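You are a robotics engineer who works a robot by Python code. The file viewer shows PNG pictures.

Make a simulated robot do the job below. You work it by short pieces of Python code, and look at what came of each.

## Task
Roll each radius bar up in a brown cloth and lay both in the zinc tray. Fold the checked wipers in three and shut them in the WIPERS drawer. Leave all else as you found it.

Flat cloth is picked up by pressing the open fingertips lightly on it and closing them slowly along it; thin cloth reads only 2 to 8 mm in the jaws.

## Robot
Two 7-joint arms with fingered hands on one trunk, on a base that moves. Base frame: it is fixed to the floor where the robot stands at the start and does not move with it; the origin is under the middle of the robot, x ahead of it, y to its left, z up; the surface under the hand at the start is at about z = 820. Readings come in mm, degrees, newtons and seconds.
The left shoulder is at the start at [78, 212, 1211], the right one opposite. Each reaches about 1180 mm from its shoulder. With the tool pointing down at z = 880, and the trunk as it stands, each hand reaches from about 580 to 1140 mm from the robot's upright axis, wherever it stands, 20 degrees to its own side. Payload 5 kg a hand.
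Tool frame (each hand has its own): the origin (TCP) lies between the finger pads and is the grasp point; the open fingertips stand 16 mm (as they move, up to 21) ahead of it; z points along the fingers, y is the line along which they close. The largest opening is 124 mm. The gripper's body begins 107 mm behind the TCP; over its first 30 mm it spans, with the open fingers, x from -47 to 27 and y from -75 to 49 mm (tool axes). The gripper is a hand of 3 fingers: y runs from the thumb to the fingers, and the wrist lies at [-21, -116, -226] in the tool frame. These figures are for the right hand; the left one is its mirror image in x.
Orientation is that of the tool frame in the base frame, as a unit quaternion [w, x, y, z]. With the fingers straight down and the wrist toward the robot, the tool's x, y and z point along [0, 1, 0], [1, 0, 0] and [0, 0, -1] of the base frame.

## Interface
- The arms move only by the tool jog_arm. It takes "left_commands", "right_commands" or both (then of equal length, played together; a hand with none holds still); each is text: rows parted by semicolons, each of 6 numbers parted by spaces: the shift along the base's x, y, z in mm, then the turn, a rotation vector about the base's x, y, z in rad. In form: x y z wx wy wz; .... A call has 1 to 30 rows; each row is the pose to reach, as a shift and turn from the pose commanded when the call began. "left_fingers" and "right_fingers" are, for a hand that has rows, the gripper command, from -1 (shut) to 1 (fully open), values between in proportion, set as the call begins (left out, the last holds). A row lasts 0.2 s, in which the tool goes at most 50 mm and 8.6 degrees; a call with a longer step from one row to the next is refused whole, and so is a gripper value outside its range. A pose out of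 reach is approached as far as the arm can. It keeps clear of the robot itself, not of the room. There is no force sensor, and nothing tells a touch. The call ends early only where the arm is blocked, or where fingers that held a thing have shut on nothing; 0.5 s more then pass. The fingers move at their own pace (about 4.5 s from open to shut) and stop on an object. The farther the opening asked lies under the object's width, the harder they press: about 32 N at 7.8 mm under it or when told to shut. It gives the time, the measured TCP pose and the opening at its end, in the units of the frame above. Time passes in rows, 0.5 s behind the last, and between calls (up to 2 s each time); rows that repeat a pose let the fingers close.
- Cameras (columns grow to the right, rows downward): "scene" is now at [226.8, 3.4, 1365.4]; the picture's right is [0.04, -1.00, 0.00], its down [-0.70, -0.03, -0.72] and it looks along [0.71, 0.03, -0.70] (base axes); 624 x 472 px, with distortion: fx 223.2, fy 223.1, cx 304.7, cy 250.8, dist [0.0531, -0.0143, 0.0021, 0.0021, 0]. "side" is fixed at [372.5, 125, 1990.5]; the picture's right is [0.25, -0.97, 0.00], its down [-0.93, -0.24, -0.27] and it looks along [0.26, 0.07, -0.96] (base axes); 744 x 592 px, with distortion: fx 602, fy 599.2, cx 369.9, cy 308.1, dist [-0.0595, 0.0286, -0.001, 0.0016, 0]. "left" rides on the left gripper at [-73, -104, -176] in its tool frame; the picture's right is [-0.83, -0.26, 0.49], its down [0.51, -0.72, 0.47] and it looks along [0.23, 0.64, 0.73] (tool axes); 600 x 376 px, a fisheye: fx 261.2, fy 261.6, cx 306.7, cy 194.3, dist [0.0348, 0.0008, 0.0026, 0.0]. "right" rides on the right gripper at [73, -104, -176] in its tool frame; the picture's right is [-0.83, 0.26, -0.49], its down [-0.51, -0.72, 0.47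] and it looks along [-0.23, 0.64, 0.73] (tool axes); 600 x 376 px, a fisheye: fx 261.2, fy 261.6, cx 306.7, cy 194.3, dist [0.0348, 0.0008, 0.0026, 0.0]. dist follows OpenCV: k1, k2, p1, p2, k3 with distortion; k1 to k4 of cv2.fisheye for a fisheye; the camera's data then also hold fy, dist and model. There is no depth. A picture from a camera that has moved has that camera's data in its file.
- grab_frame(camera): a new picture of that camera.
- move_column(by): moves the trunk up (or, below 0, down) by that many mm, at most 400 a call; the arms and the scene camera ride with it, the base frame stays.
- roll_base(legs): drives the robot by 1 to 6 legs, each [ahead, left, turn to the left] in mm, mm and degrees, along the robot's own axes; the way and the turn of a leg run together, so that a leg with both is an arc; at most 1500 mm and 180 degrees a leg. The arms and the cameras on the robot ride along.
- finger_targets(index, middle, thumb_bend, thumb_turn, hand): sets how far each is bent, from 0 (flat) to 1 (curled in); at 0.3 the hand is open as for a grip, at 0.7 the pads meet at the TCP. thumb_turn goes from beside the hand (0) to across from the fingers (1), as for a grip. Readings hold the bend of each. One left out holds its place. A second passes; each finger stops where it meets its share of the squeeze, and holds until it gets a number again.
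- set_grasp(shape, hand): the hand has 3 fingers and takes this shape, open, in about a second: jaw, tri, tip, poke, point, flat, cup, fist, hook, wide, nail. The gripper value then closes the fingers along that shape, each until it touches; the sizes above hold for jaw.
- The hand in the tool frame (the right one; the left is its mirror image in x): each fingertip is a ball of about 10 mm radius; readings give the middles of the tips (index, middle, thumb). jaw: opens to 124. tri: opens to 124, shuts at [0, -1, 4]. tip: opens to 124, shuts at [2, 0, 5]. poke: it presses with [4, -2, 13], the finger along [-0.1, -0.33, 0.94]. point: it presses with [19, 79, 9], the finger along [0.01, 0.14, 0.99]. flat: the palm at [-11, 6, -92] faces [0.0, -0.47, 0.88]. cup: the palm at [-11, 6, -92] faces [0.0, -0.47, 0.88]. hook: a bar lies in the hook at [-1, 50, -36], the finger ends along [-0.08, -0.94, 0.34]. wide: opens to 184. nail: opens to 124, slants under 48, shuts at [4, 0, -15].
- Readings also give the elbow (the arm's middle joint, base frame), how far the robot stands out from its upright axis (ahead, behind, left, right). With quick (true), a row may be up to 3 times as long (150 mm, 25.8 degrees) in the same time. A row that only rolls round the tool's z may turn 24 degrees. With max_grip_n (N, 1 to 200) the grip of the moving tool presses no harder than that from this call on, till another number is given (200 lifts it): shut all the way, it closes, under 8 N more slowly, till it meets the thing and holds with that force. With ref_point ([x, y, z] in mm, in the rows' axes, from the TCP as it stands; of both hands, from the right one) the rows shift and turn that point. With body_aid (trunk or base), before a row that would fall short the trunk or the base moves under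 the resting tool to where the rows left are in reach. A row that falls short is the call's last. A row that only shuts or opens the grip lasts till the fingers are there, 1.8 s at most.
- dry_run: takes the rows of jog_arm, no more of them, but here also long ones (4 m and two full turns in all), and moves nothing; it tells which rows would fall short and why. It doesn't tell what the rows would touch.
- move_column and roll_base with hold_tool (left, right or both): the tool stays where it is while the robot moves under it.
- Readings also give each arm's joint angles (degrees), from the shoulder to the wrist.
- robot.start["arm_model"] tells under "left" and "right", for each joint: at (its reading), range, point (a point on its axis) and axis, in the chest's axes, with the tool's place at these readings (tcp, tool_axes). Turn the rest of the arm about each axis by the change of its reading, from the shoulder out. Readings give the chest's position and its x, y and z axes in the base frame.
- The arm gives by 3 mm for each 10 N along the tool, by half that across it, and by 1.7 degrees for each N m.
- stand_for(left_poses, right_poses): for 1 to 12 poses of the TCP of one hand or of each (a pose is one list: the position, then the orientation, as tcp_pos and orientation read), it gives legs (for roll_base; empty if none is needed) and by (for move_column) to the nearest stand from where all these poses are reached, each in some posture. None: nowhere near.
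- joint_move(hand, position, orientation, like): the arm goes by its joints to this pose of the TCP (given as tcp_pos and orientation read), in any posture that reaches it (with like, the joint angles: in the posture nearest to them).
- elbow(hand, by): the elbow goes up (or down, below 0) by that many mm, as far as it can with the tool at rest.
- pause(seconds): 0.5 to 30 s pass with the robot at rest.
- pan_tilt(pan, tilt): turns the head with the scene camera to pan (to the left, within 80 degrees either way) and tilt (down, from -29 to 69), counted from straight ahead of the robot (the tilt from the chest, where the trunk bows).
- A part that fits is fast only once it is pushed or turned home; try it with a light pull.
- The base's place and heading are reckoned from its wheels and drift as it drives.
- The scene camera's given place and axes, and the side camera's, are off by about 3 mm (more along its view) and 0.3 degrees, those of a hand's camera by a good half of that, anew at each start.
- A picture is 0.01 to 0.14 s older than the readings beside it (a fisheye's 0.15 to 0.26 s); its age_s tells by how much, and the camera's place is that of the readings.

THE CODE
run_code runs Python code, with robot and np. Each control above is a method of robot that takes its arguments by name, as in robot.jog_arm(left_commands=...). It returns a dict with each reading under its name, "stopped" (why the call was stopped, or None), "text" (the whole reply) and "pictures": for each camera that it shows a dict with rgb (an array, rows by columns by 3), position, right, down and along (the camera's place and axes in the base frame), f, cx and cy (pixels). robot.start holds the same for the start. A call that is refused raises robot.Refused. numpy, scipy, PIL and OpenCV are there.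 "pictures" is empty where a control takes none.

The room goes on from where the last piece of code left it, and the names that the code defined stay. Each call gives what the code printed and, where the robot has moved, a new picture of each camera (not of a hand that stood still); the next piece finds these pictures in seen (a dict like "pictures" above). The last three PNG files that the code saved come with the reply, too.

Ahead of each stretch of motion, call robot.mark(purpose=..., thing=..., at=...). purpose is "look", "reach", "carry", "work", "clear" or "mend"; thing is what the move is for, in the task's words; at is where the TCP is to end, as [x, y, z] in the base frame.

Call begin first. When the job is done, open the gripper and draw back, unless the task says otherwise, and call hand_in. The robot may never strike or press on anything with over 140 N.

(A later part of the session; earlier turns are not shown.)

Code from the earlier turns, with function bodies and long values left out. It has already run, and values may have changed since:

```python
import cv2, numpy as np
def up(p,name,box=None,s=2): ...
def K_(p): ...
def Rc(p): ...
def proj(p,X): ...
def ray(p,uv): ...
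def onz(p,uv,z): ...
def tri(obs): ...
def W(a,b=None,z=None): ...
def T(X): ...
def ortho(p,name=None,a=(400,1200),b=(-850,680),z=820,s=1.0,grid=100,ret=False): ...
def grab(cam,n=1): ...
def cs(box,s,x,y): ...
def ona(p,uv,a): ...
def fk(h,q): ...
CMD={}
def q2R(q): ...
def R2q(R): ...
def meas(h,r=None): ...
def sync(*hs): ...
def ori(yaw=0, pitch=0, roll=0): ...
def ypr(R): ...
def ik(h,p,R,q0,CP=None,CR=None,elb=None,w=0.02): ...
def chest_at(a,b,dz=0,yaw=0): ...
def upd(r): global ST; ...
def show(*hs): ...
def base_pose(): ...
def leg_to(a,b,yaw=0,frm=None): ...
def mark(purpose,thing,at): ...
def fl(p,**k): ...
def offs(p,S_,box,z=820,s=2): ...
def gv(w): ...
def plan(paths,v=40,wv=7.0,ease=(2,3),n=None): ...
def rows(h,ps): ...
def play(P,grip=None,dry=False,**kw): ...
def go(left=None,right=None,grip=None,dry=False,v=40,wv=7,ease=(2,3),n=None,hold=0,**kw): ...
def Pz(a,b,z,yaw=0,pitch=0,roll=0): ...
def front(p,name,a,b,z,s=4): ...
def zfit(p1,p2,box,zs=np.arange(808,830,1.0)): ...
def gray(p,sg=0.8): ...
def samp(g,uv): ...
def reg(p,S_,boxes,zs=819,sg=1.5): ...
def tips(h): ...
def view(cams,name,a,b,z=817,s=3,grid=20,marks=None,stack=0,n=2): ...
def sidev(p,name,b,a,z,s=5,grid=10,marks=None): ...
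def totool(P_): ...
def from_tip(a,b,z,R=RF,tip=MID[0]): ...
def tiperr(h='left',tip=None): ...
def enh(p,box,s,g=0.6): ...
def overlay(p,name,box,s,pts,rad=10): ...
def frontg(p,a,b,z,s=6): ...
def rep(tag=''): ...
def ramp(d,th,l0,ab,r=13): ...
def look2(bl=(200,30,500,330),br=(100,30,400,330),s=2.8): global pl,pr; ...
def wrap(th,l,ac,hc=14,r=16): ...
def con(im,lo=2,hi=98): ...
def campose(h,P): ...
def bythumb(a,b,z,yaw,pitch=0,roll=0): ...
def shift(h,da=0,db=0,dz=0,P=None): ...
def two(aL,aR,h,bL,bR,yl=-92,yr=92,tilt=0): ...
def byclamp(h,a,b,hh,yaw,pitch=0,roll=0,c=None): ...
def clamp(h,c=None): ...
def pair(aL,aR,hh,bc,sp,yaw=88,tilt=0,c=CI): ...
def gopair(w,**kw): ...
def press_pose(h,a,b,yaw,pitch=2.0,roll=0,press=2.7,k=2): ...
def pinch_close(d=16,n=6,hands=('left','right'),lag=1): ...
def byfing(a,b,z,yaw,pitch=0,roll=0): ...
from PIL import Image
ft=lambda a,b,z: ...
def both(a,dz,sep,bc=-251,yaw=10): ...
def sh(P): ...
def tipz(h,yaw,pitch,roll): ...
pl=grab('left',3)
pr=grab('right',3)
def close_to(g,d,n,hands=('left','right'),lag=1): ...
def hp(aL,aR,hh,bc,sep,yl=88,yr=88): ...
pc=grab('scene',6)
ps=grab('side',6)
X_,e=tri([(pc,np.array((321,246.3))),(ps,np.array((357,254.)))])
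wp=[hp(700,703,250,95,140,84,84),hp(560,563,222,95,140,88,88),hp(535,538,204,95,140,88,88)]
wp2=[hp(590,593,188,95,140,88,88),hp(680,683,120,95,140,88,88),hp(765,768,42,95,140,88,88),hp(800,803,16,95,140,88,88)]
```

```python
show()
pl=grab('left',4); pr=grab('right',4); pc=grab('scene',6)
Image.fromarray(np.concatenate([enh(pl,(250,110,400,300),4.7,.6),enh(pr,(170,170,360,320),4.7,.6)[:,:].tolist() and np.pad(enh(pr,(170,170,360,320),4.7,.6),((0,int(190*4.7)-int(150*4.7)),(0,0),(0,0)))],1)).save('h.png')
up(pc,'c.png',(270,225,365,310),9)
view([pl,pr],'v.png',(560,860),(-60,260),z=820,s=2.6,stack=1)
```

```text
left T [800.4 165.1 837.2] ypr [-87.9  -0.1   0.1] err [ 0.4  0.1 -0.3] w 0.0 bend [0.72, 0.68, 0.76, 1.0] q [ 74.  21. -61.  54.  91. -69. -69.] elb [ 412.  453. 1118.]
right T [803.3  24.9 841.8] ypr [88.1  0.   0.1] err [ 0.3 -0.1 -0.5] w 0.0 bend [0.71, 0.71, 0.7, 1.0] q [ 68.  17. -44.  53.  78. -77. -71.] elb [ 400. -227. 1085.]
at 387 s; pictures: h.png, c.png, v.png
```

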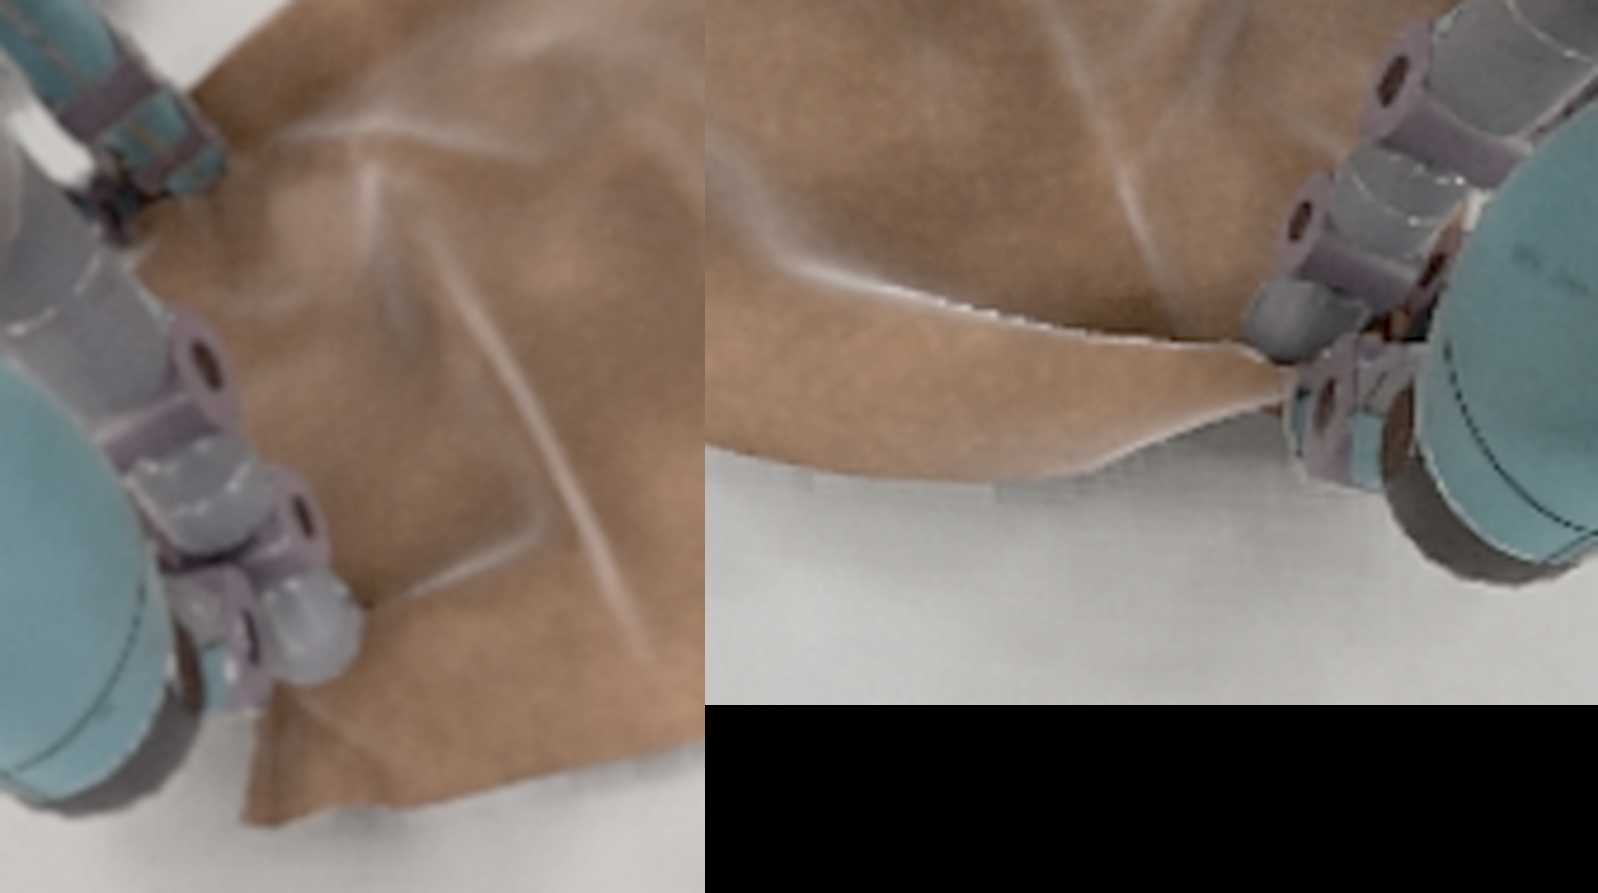

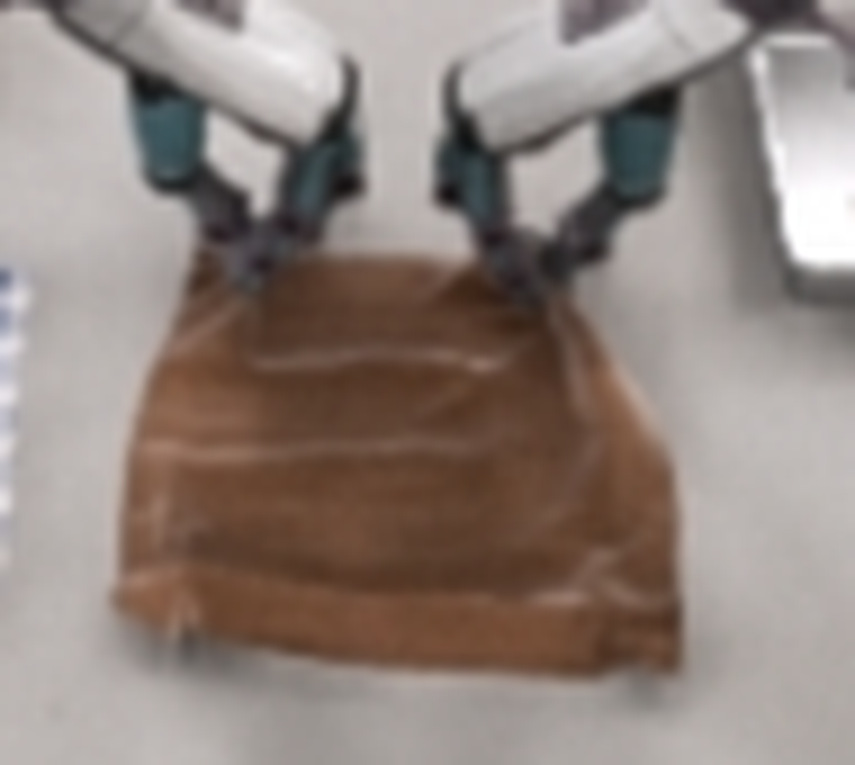

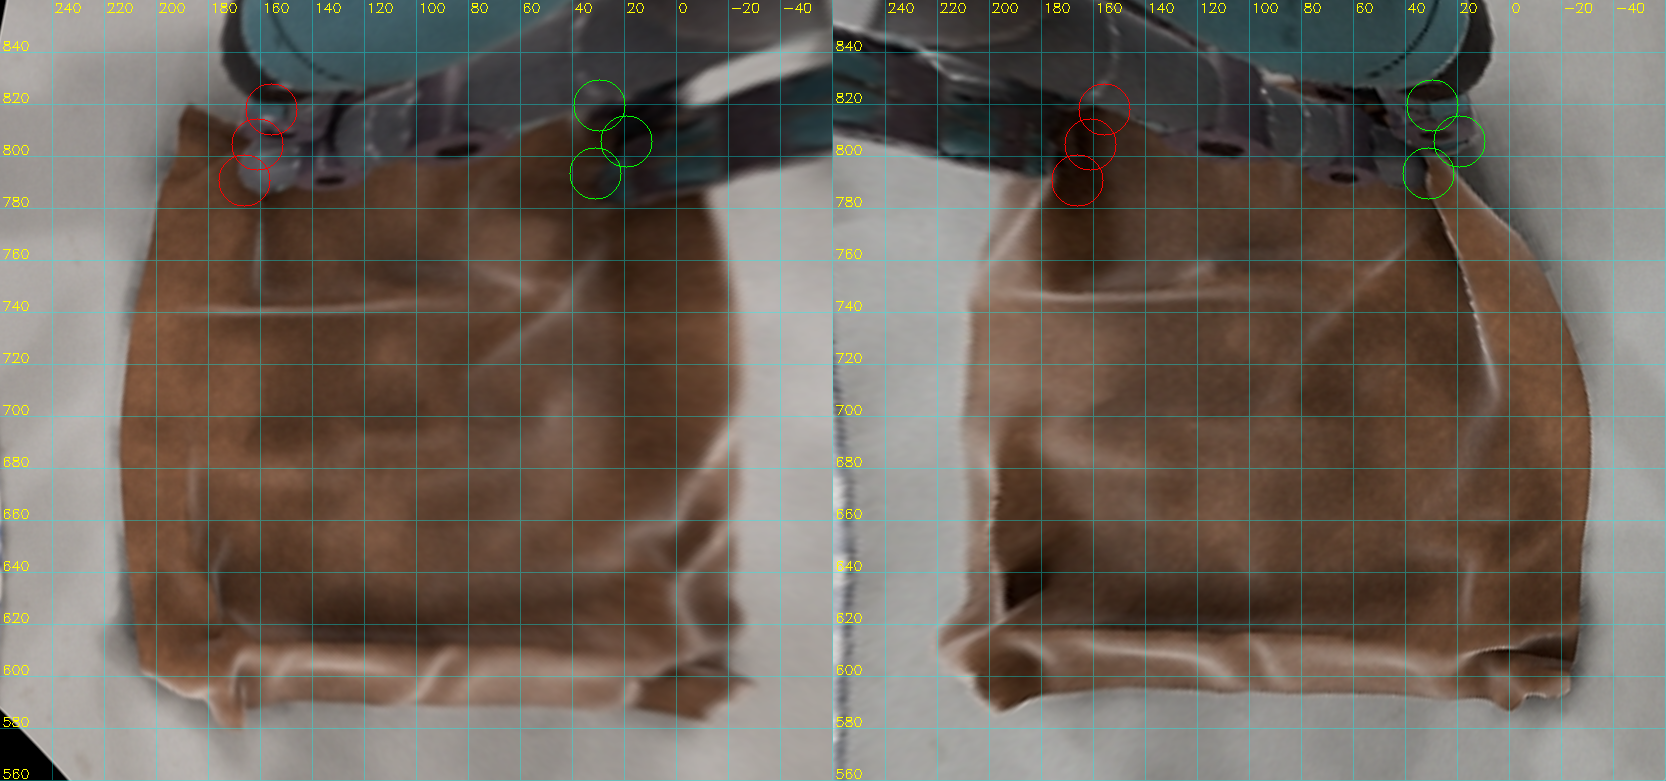

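```python
mark('mend','second brown cloth',W(795,25,890))
r=go(right=[shift('right',-9,0,50)],v=16,ease=(1,2))
pr=grab('right',4); pc=grab('scene',6); ps=grab('side',4)
Image.fromarray(np.concatenate([enh(pr,(170,170,360,330),4.5,.6),enh(pc,(300,225,372,297),10,.7)],1)).save('h.png')
```

```text
at 389 s; pictures: scene, right, side, h.png
```

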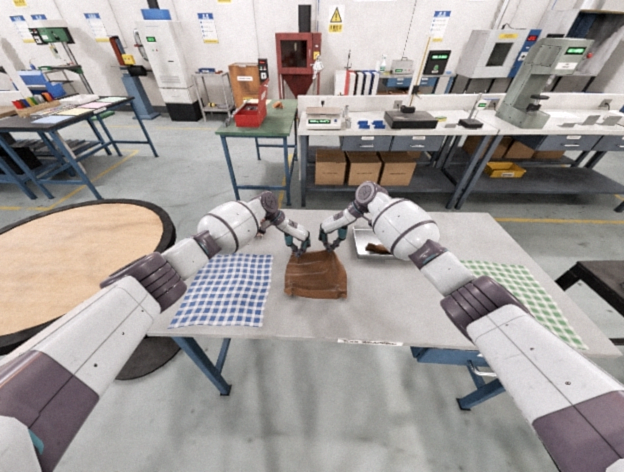

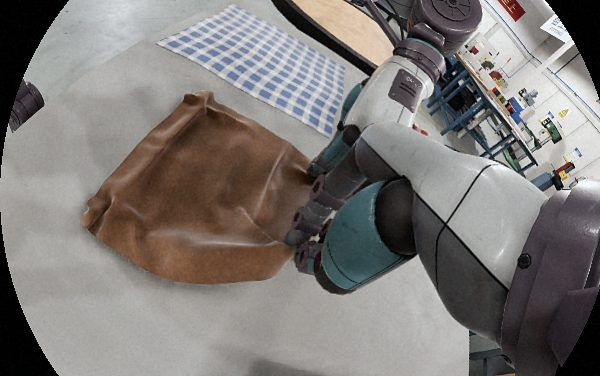

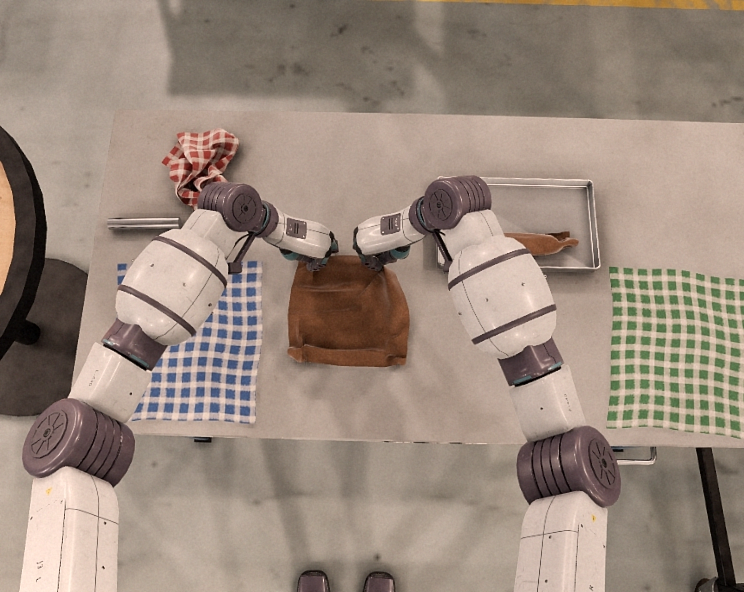

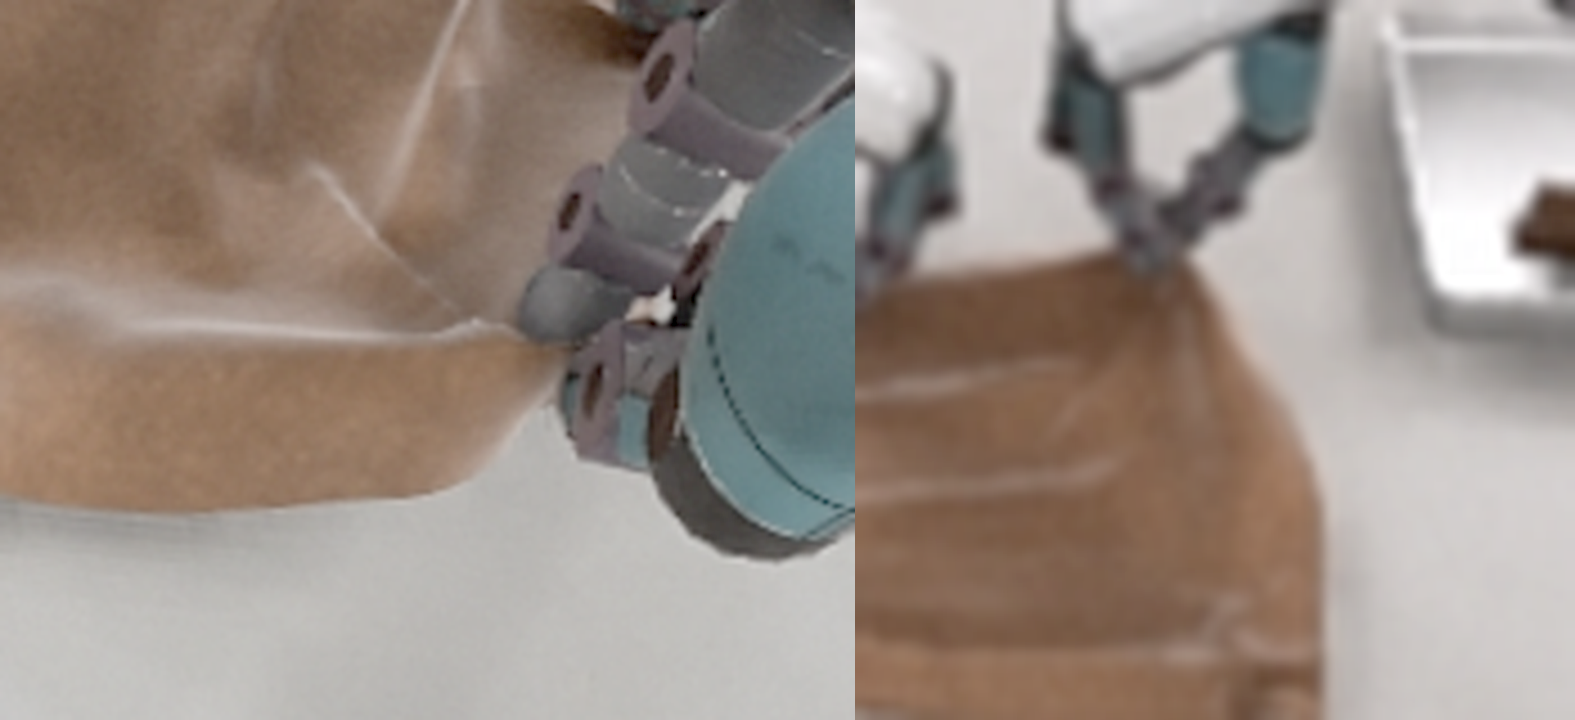

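```python
l0=CMD['left']; r0=CMD['right']
r=go(left=[shift('left',0,2,0,l0),shift('left',0,9,0,l0),shift('left',0,13,0,l0)],right=[shift('right',3,-3,-22,r0),shift('right',5,18,-35,r0),shift('right',8,36,-50,r0)],v=12,ease=(1,2))
show()
pr=grab('right',4); pc=grab('scene',6); pl=grab('left',3)
Image.fromarray(np.concatenate([enh(pr,(170,170,360,330),4.5,.6),enh(pc,(280,225,352,297),10,.7)],1)).save('h.png')
view([pl,pr],'v.png',(560,860),(-60,260),z=820,s=2.6,stack=1)
```

```text
left T [800.  178.7 837.3] ypr [-87.9  -0.1   0.1] err [ 0.   0.7 -0.2] w 0.0 bend [0.72, 0.68, 0.76, 1.0] q [ 73.  22. -60.  54.  91. -70. -70.] elb [ 409.  460. 1118.]
right T [802.2  60.8 842.2] ypr [88.1 -0.   0. ] err [ 0.2 -0.2 -0.1] w 0.0 bend [0.71, 0.71, 0.7, 1.0] q [ 69.  15. -45.  53.  77. -76. -68.] elb [ 404. -208. 1085.]
at 392 s; pictures: scene, right, left, side, h.png, v.png
```

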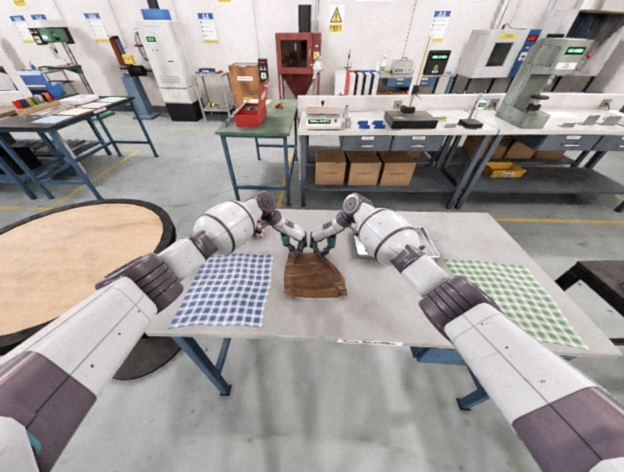

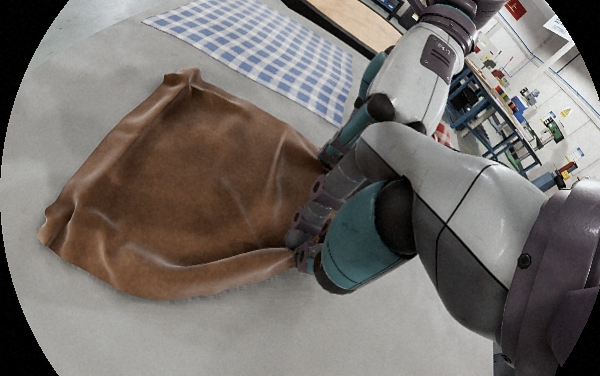

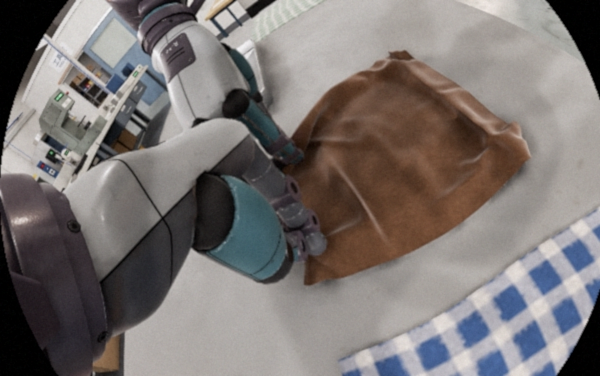

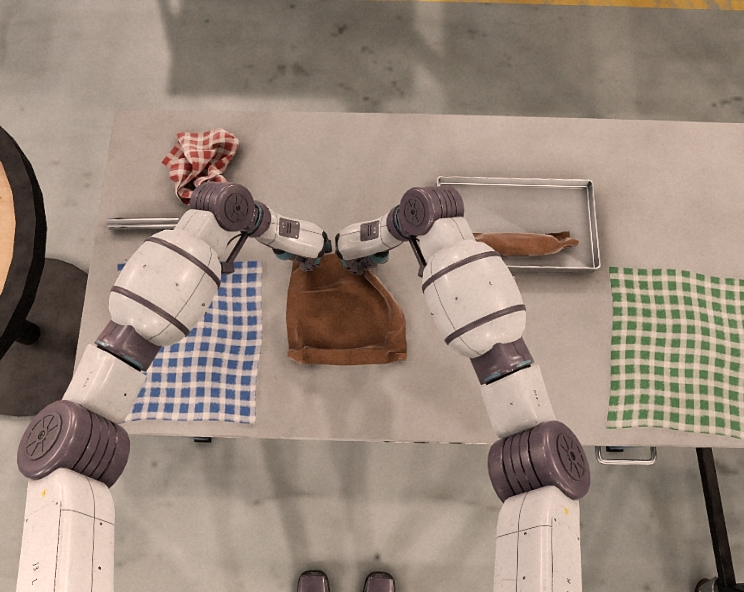

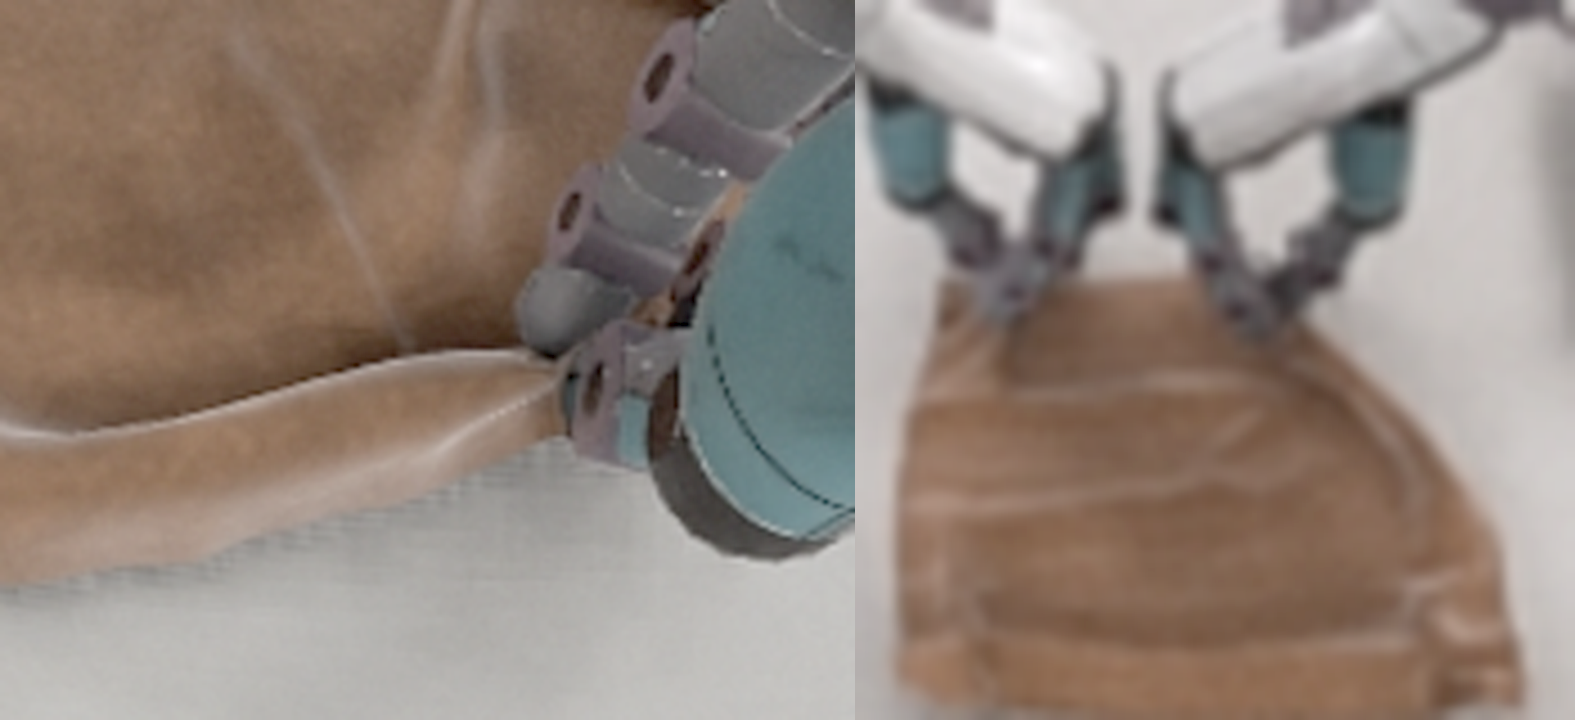

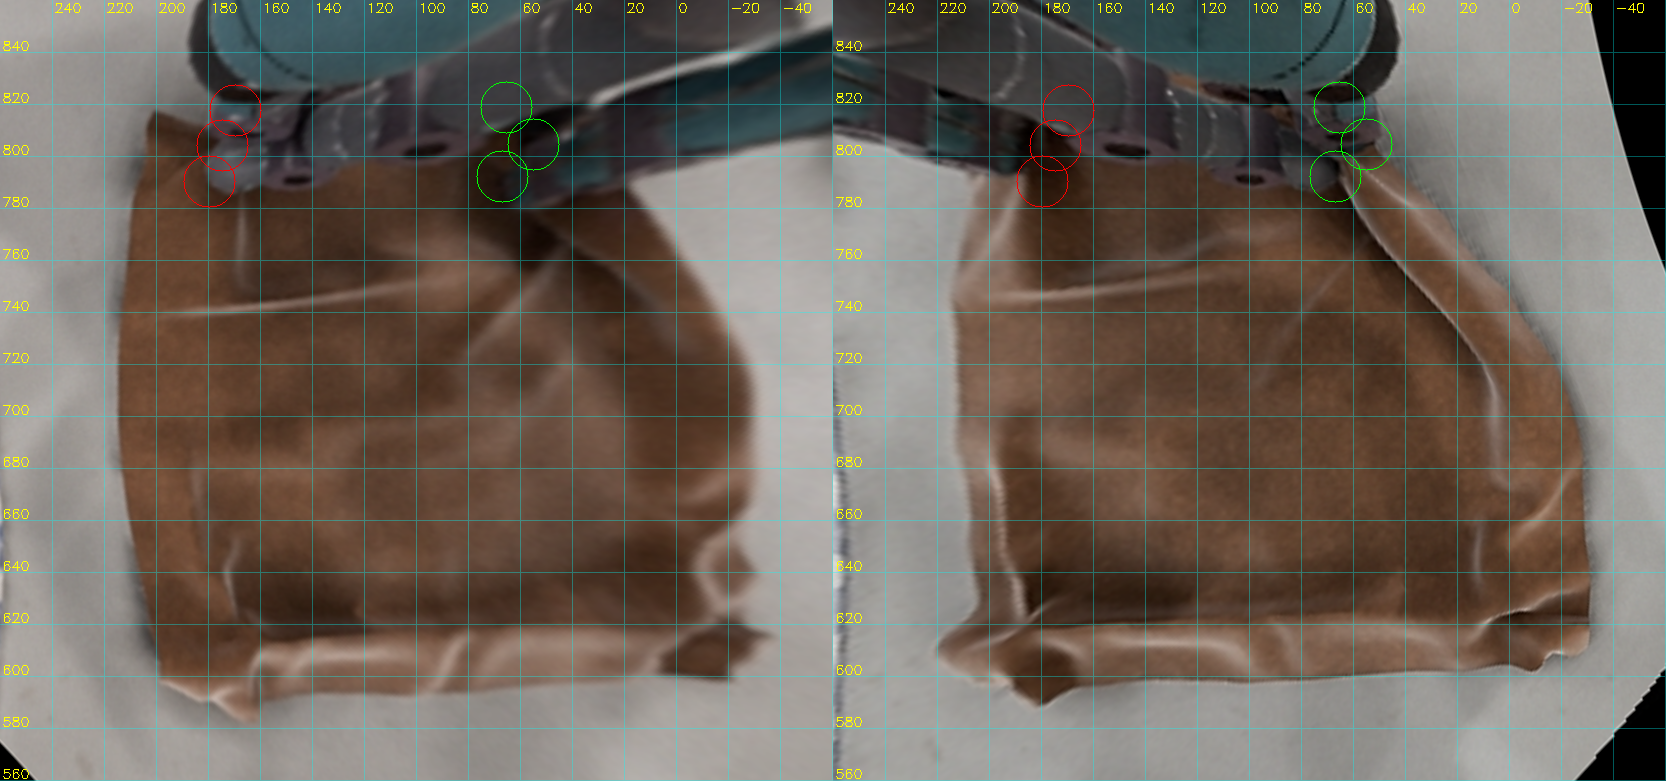

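```python
mark('work','second brown cloth',W(800,10,836))
TH_=np.array([0,-31.,4.2])
Lt=Pz(802,184,830.5,-88,3); Rt=Pz(802,24,835.5,88,3)
r=go(left=[Pz(801,180,831.5,-88,3),Lt],right=[Pz(802,58,836.5,88,3),Rt],grip={'left':40,'right':40},n=9,ease=(0,2))
show(); print(T(tips('left')),T(tips('right')))
pr=grab('right',4); pc=grab('scene',6); pl=grab('left',3)
Image.fromarray(np.concatenate([enh(pr,(170,170,360,330),4.5,.6),enh(pc,(280,225,352,297),10,.7)],1)).save('h.png')
view([pl,pr],'v.png',(560,860),(-60,260),z=820,s=2.6,stack=1)
```

```text
left T [802.4 184.9 832.8] ypr [-87.9   2.9   0.2] err [0.4 0.9 2.3] w 39.0 bend [0.58, 0.57, 0.58, 1.0] q [ 73.  22. -60.  52.  95. -69. -73.] elb [ 407.  462. 1116.]
right T [801.9  25.1 837.9] ypr [87.9  2.8 -0. ] err [-0.1  1.1  2.4] w 41.0 bend [0.57, 0.57, 0.56, 1.0] q [ 67.  17. -43.  53.  80. -77. -73.] elb [ 395. -229. 1079.]
[[795.2 155.2 830.2]
 [818.9 156.8 829.2]
 [802.2 216.2 828.1]] [[794.4  55.4 834.2]
 [818.6  54.6 834.7]
 [800.1  -6.8 832. ]]
at 394 s; pictures: scene, right, left, side, h.png, v.png
```

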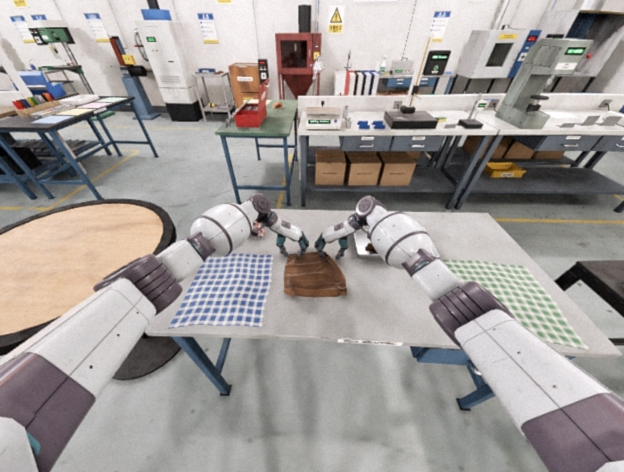

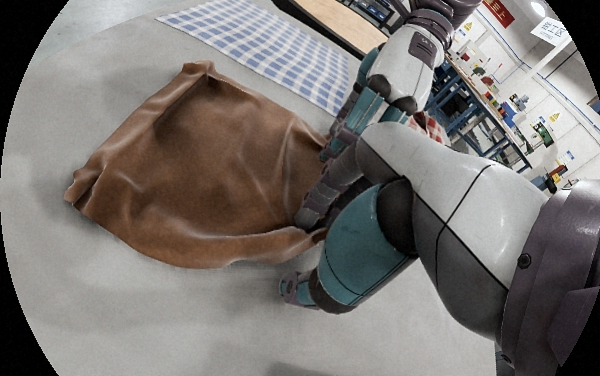

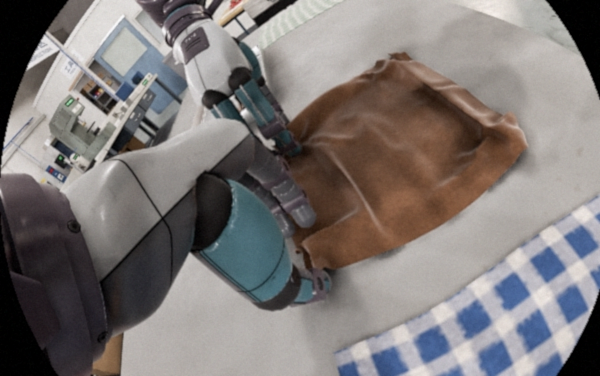

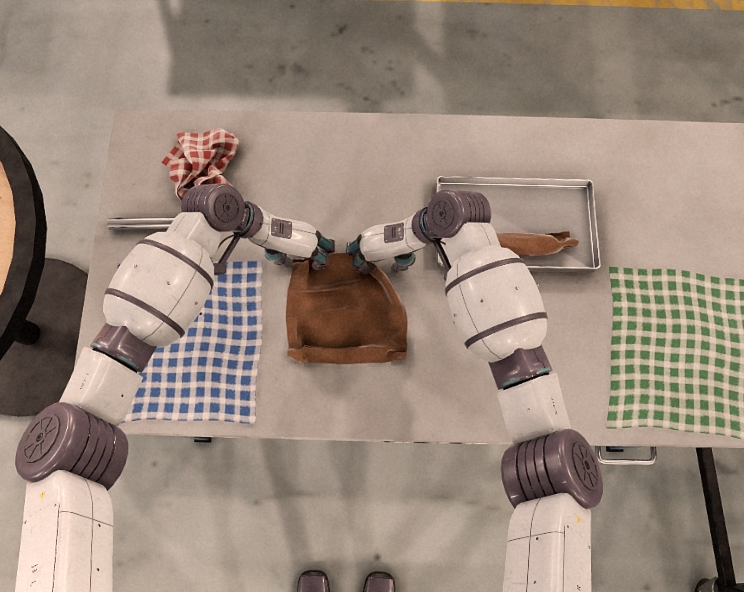

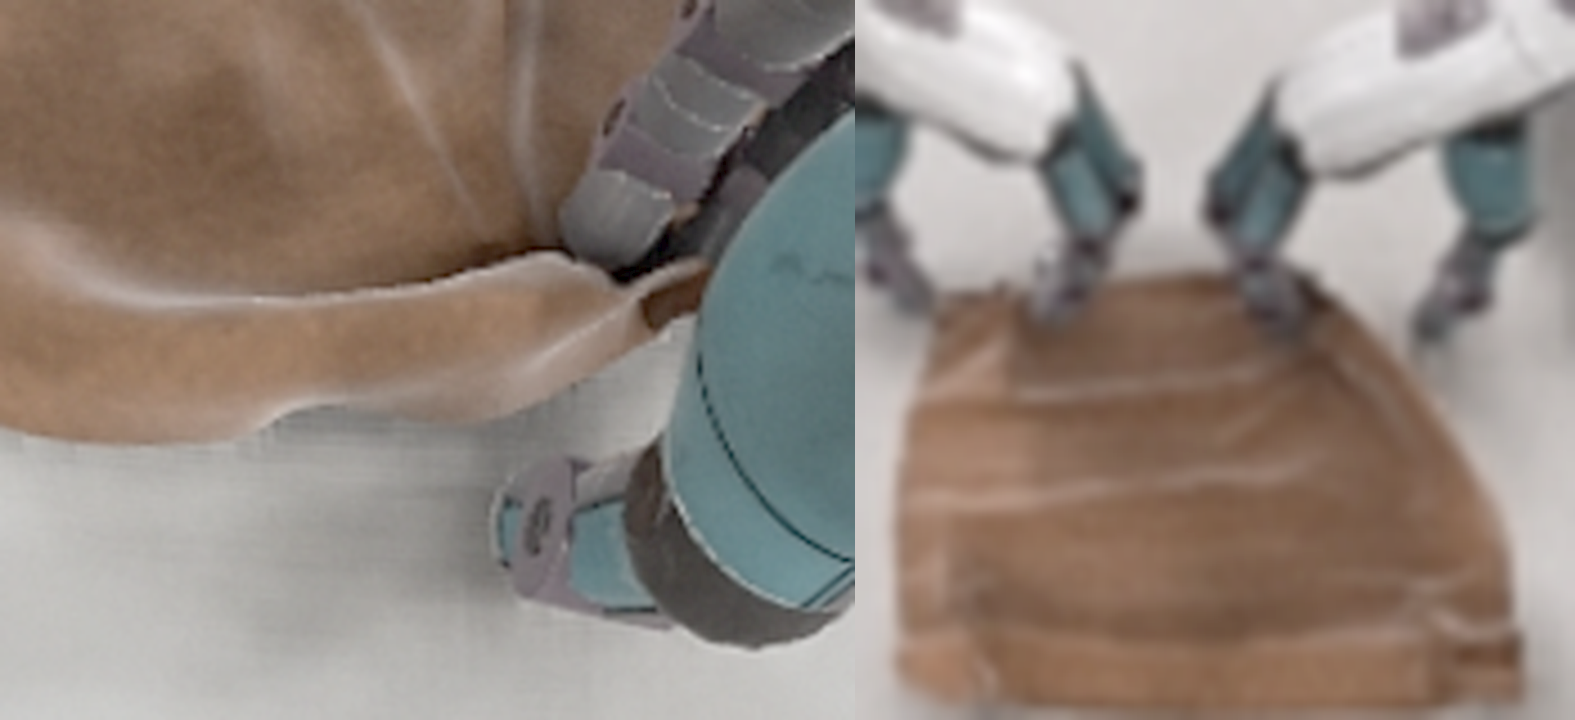

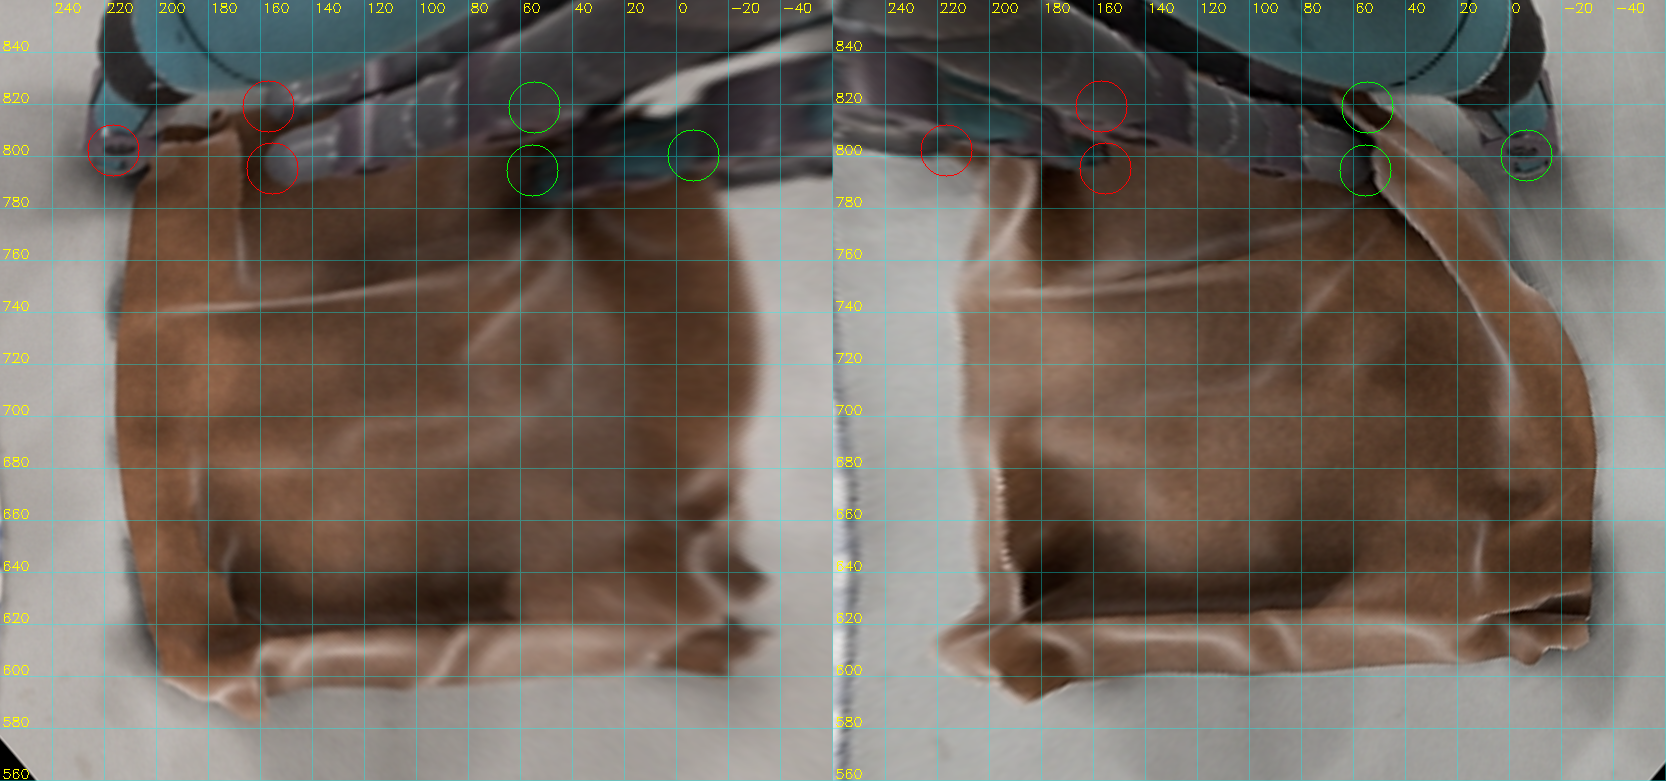

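```python
mark('reach','second radius bar',W(881,526,831))
Lw=[Pz(802,190,870,-86,2),Pz(820,300,925,-55),Pz(865,470,925,-15),Pz(880,524,880,1)]
Rw=[Pz(802,26,868,88,2),Pz(800,10,900,88,1),Pz(798,-10,915,88),Pz(797,-15,918,88)]
go(left=Lw,right=Rw,dry=True)
r=go(left=Lw,right=Rw,grip={'left':36},v=38,wv=8,ease=(3,3))
show(); print(T(tips('left')))
pl=grab('left',3); pr=grab('right',4)
view(['side',pr],'v.png',(560,860),(-60,260),z=820,s=2.6,stack=1,n=5)
view(['side',pl],'b.png',(830,940),(420,640),z=828,s=3.5,n=4)
```

```text
DRY 16 every row is in reach
left fingertips at the last pose, as now bent (base frame): [[770.0, 709.0, 876.0], [764.0, 731.0, 875.0], [710.0, 702.0, 876.0]]
right fingertips at the last pose, as now bent (base frame): [[766.0, 193.0, 913.0], [790.0, 198.0, 913.0], [786.0, 134.0, 914.0]]
left T [880.2 524.7 879.8] ypr [ 1.1 -0.  -0.2] err [ 0.2  0.7 -0.2] w 35.2 bend [0.58, 0.58, 0.59, 1.0] q [ 72.  43. -59.  63.  54. -50.  20.] elb [ 330.  620. 1156.]
right T [797.6 -14.9 917.9] ypr [88.2 -0.1  0.2] err [ 0.6  0.1 -0.1] w 40.0 bend [0.57, 0.57, 0.57, 1.0] q [ 70.  22. -43.  61.  80. -83. -66.] elb [ 397. -271. 1106.]
[[907.7 517.6 874.8]
 [907.9 541.3 875. ]
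 [853.1 524.4 876. ]]
at 398 s; pictures: scene, right, left, side, v.png, b.png
```

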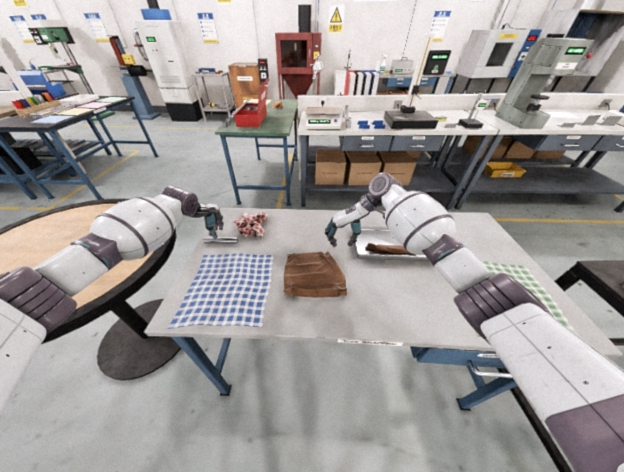

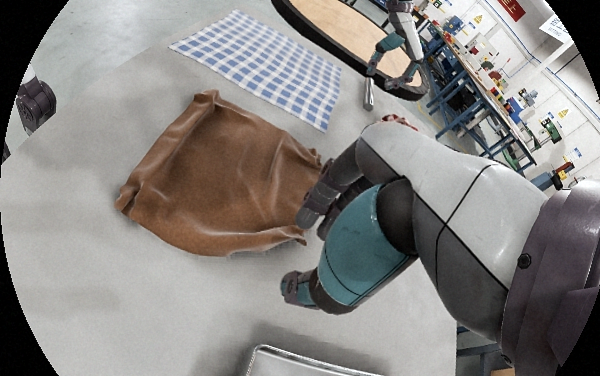

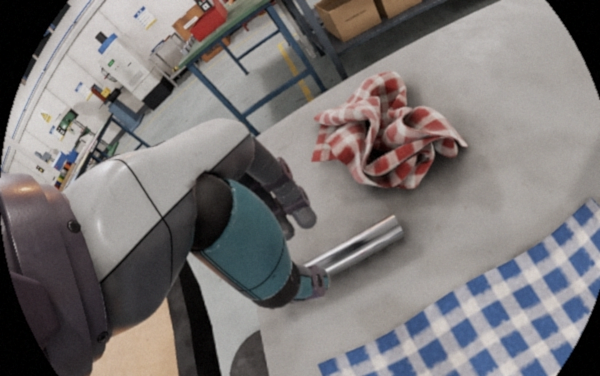

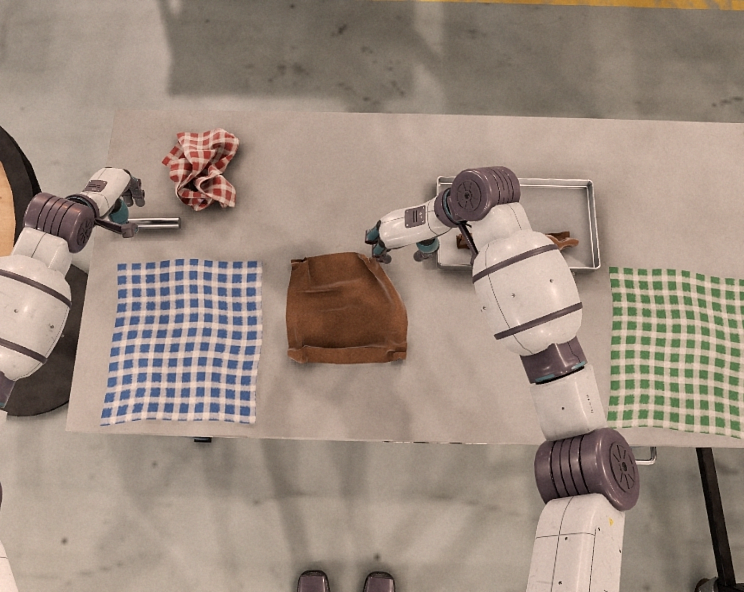

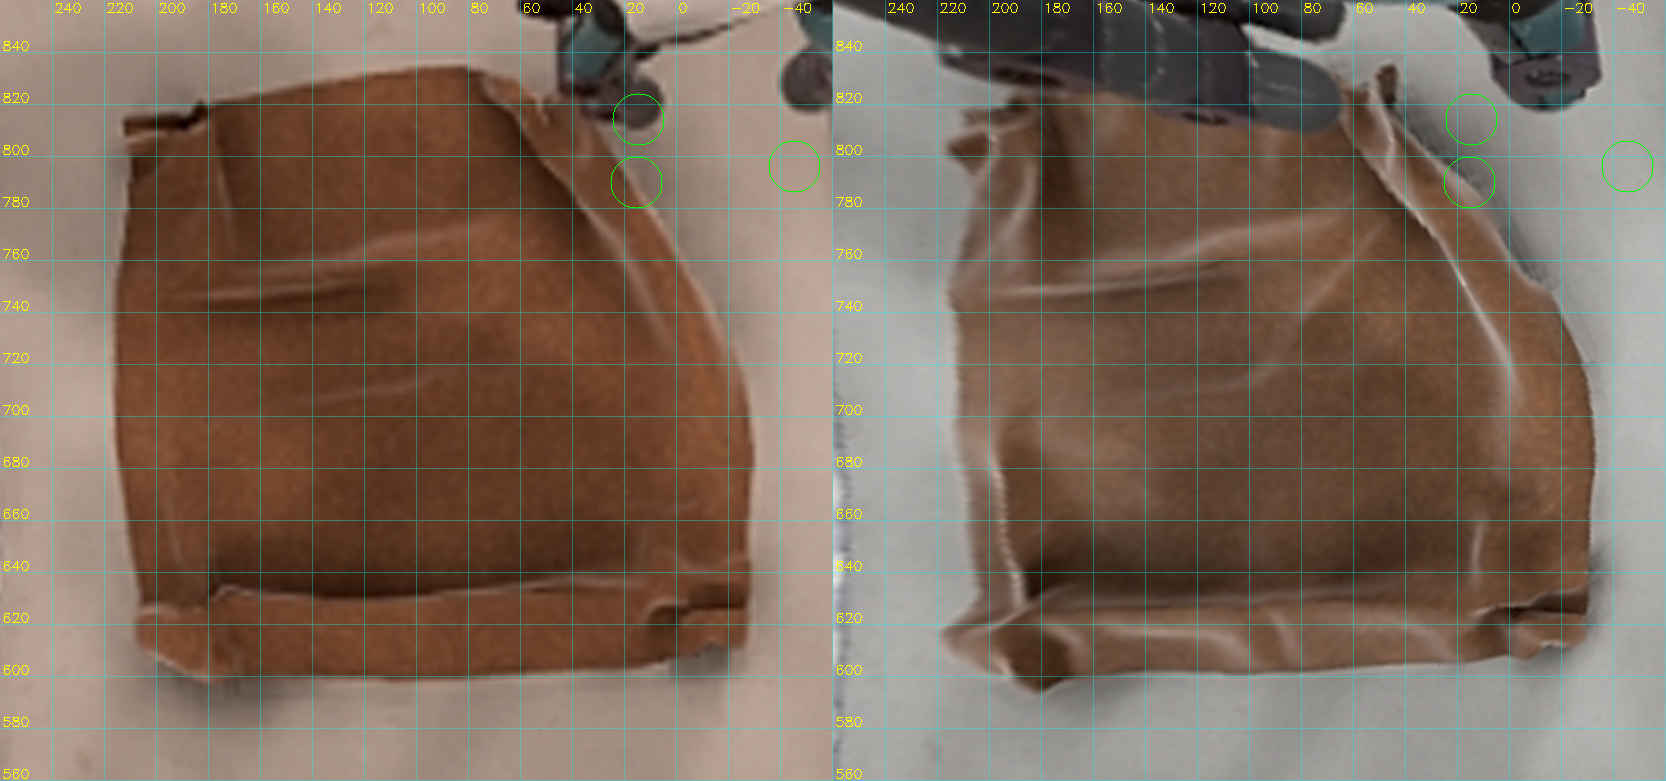

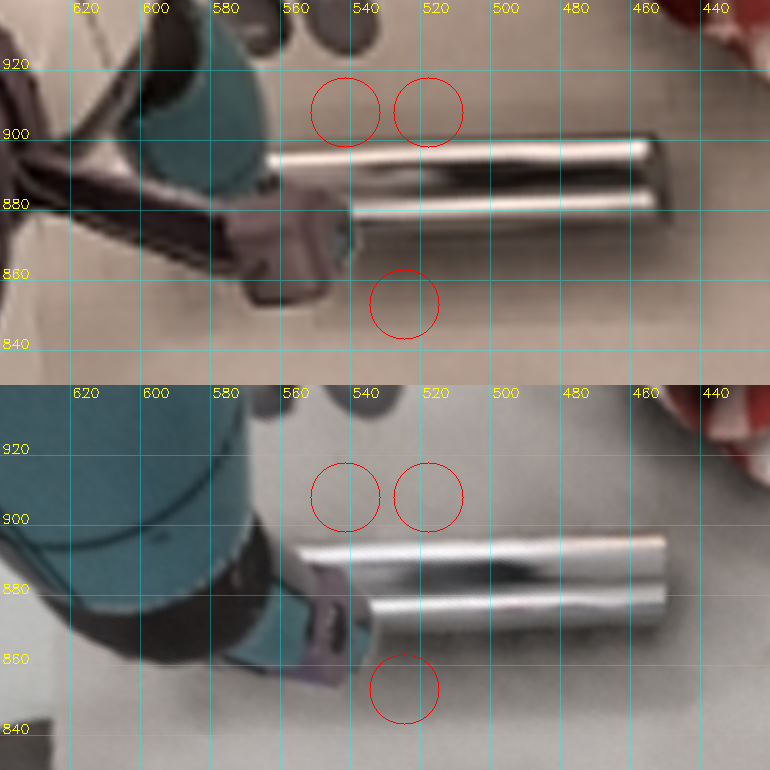

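```python
pr=grab('right',8); pc=grab('scene',10)
Image.fromarray(enh(pr,(105,80,335,270),6,.6)).save('h.png')
Image.fromarray(enh(pc,(278,245,354,303),14,.7)).save('c.png')
```

```text
at 398 s; pictures: h.png, c.png
```

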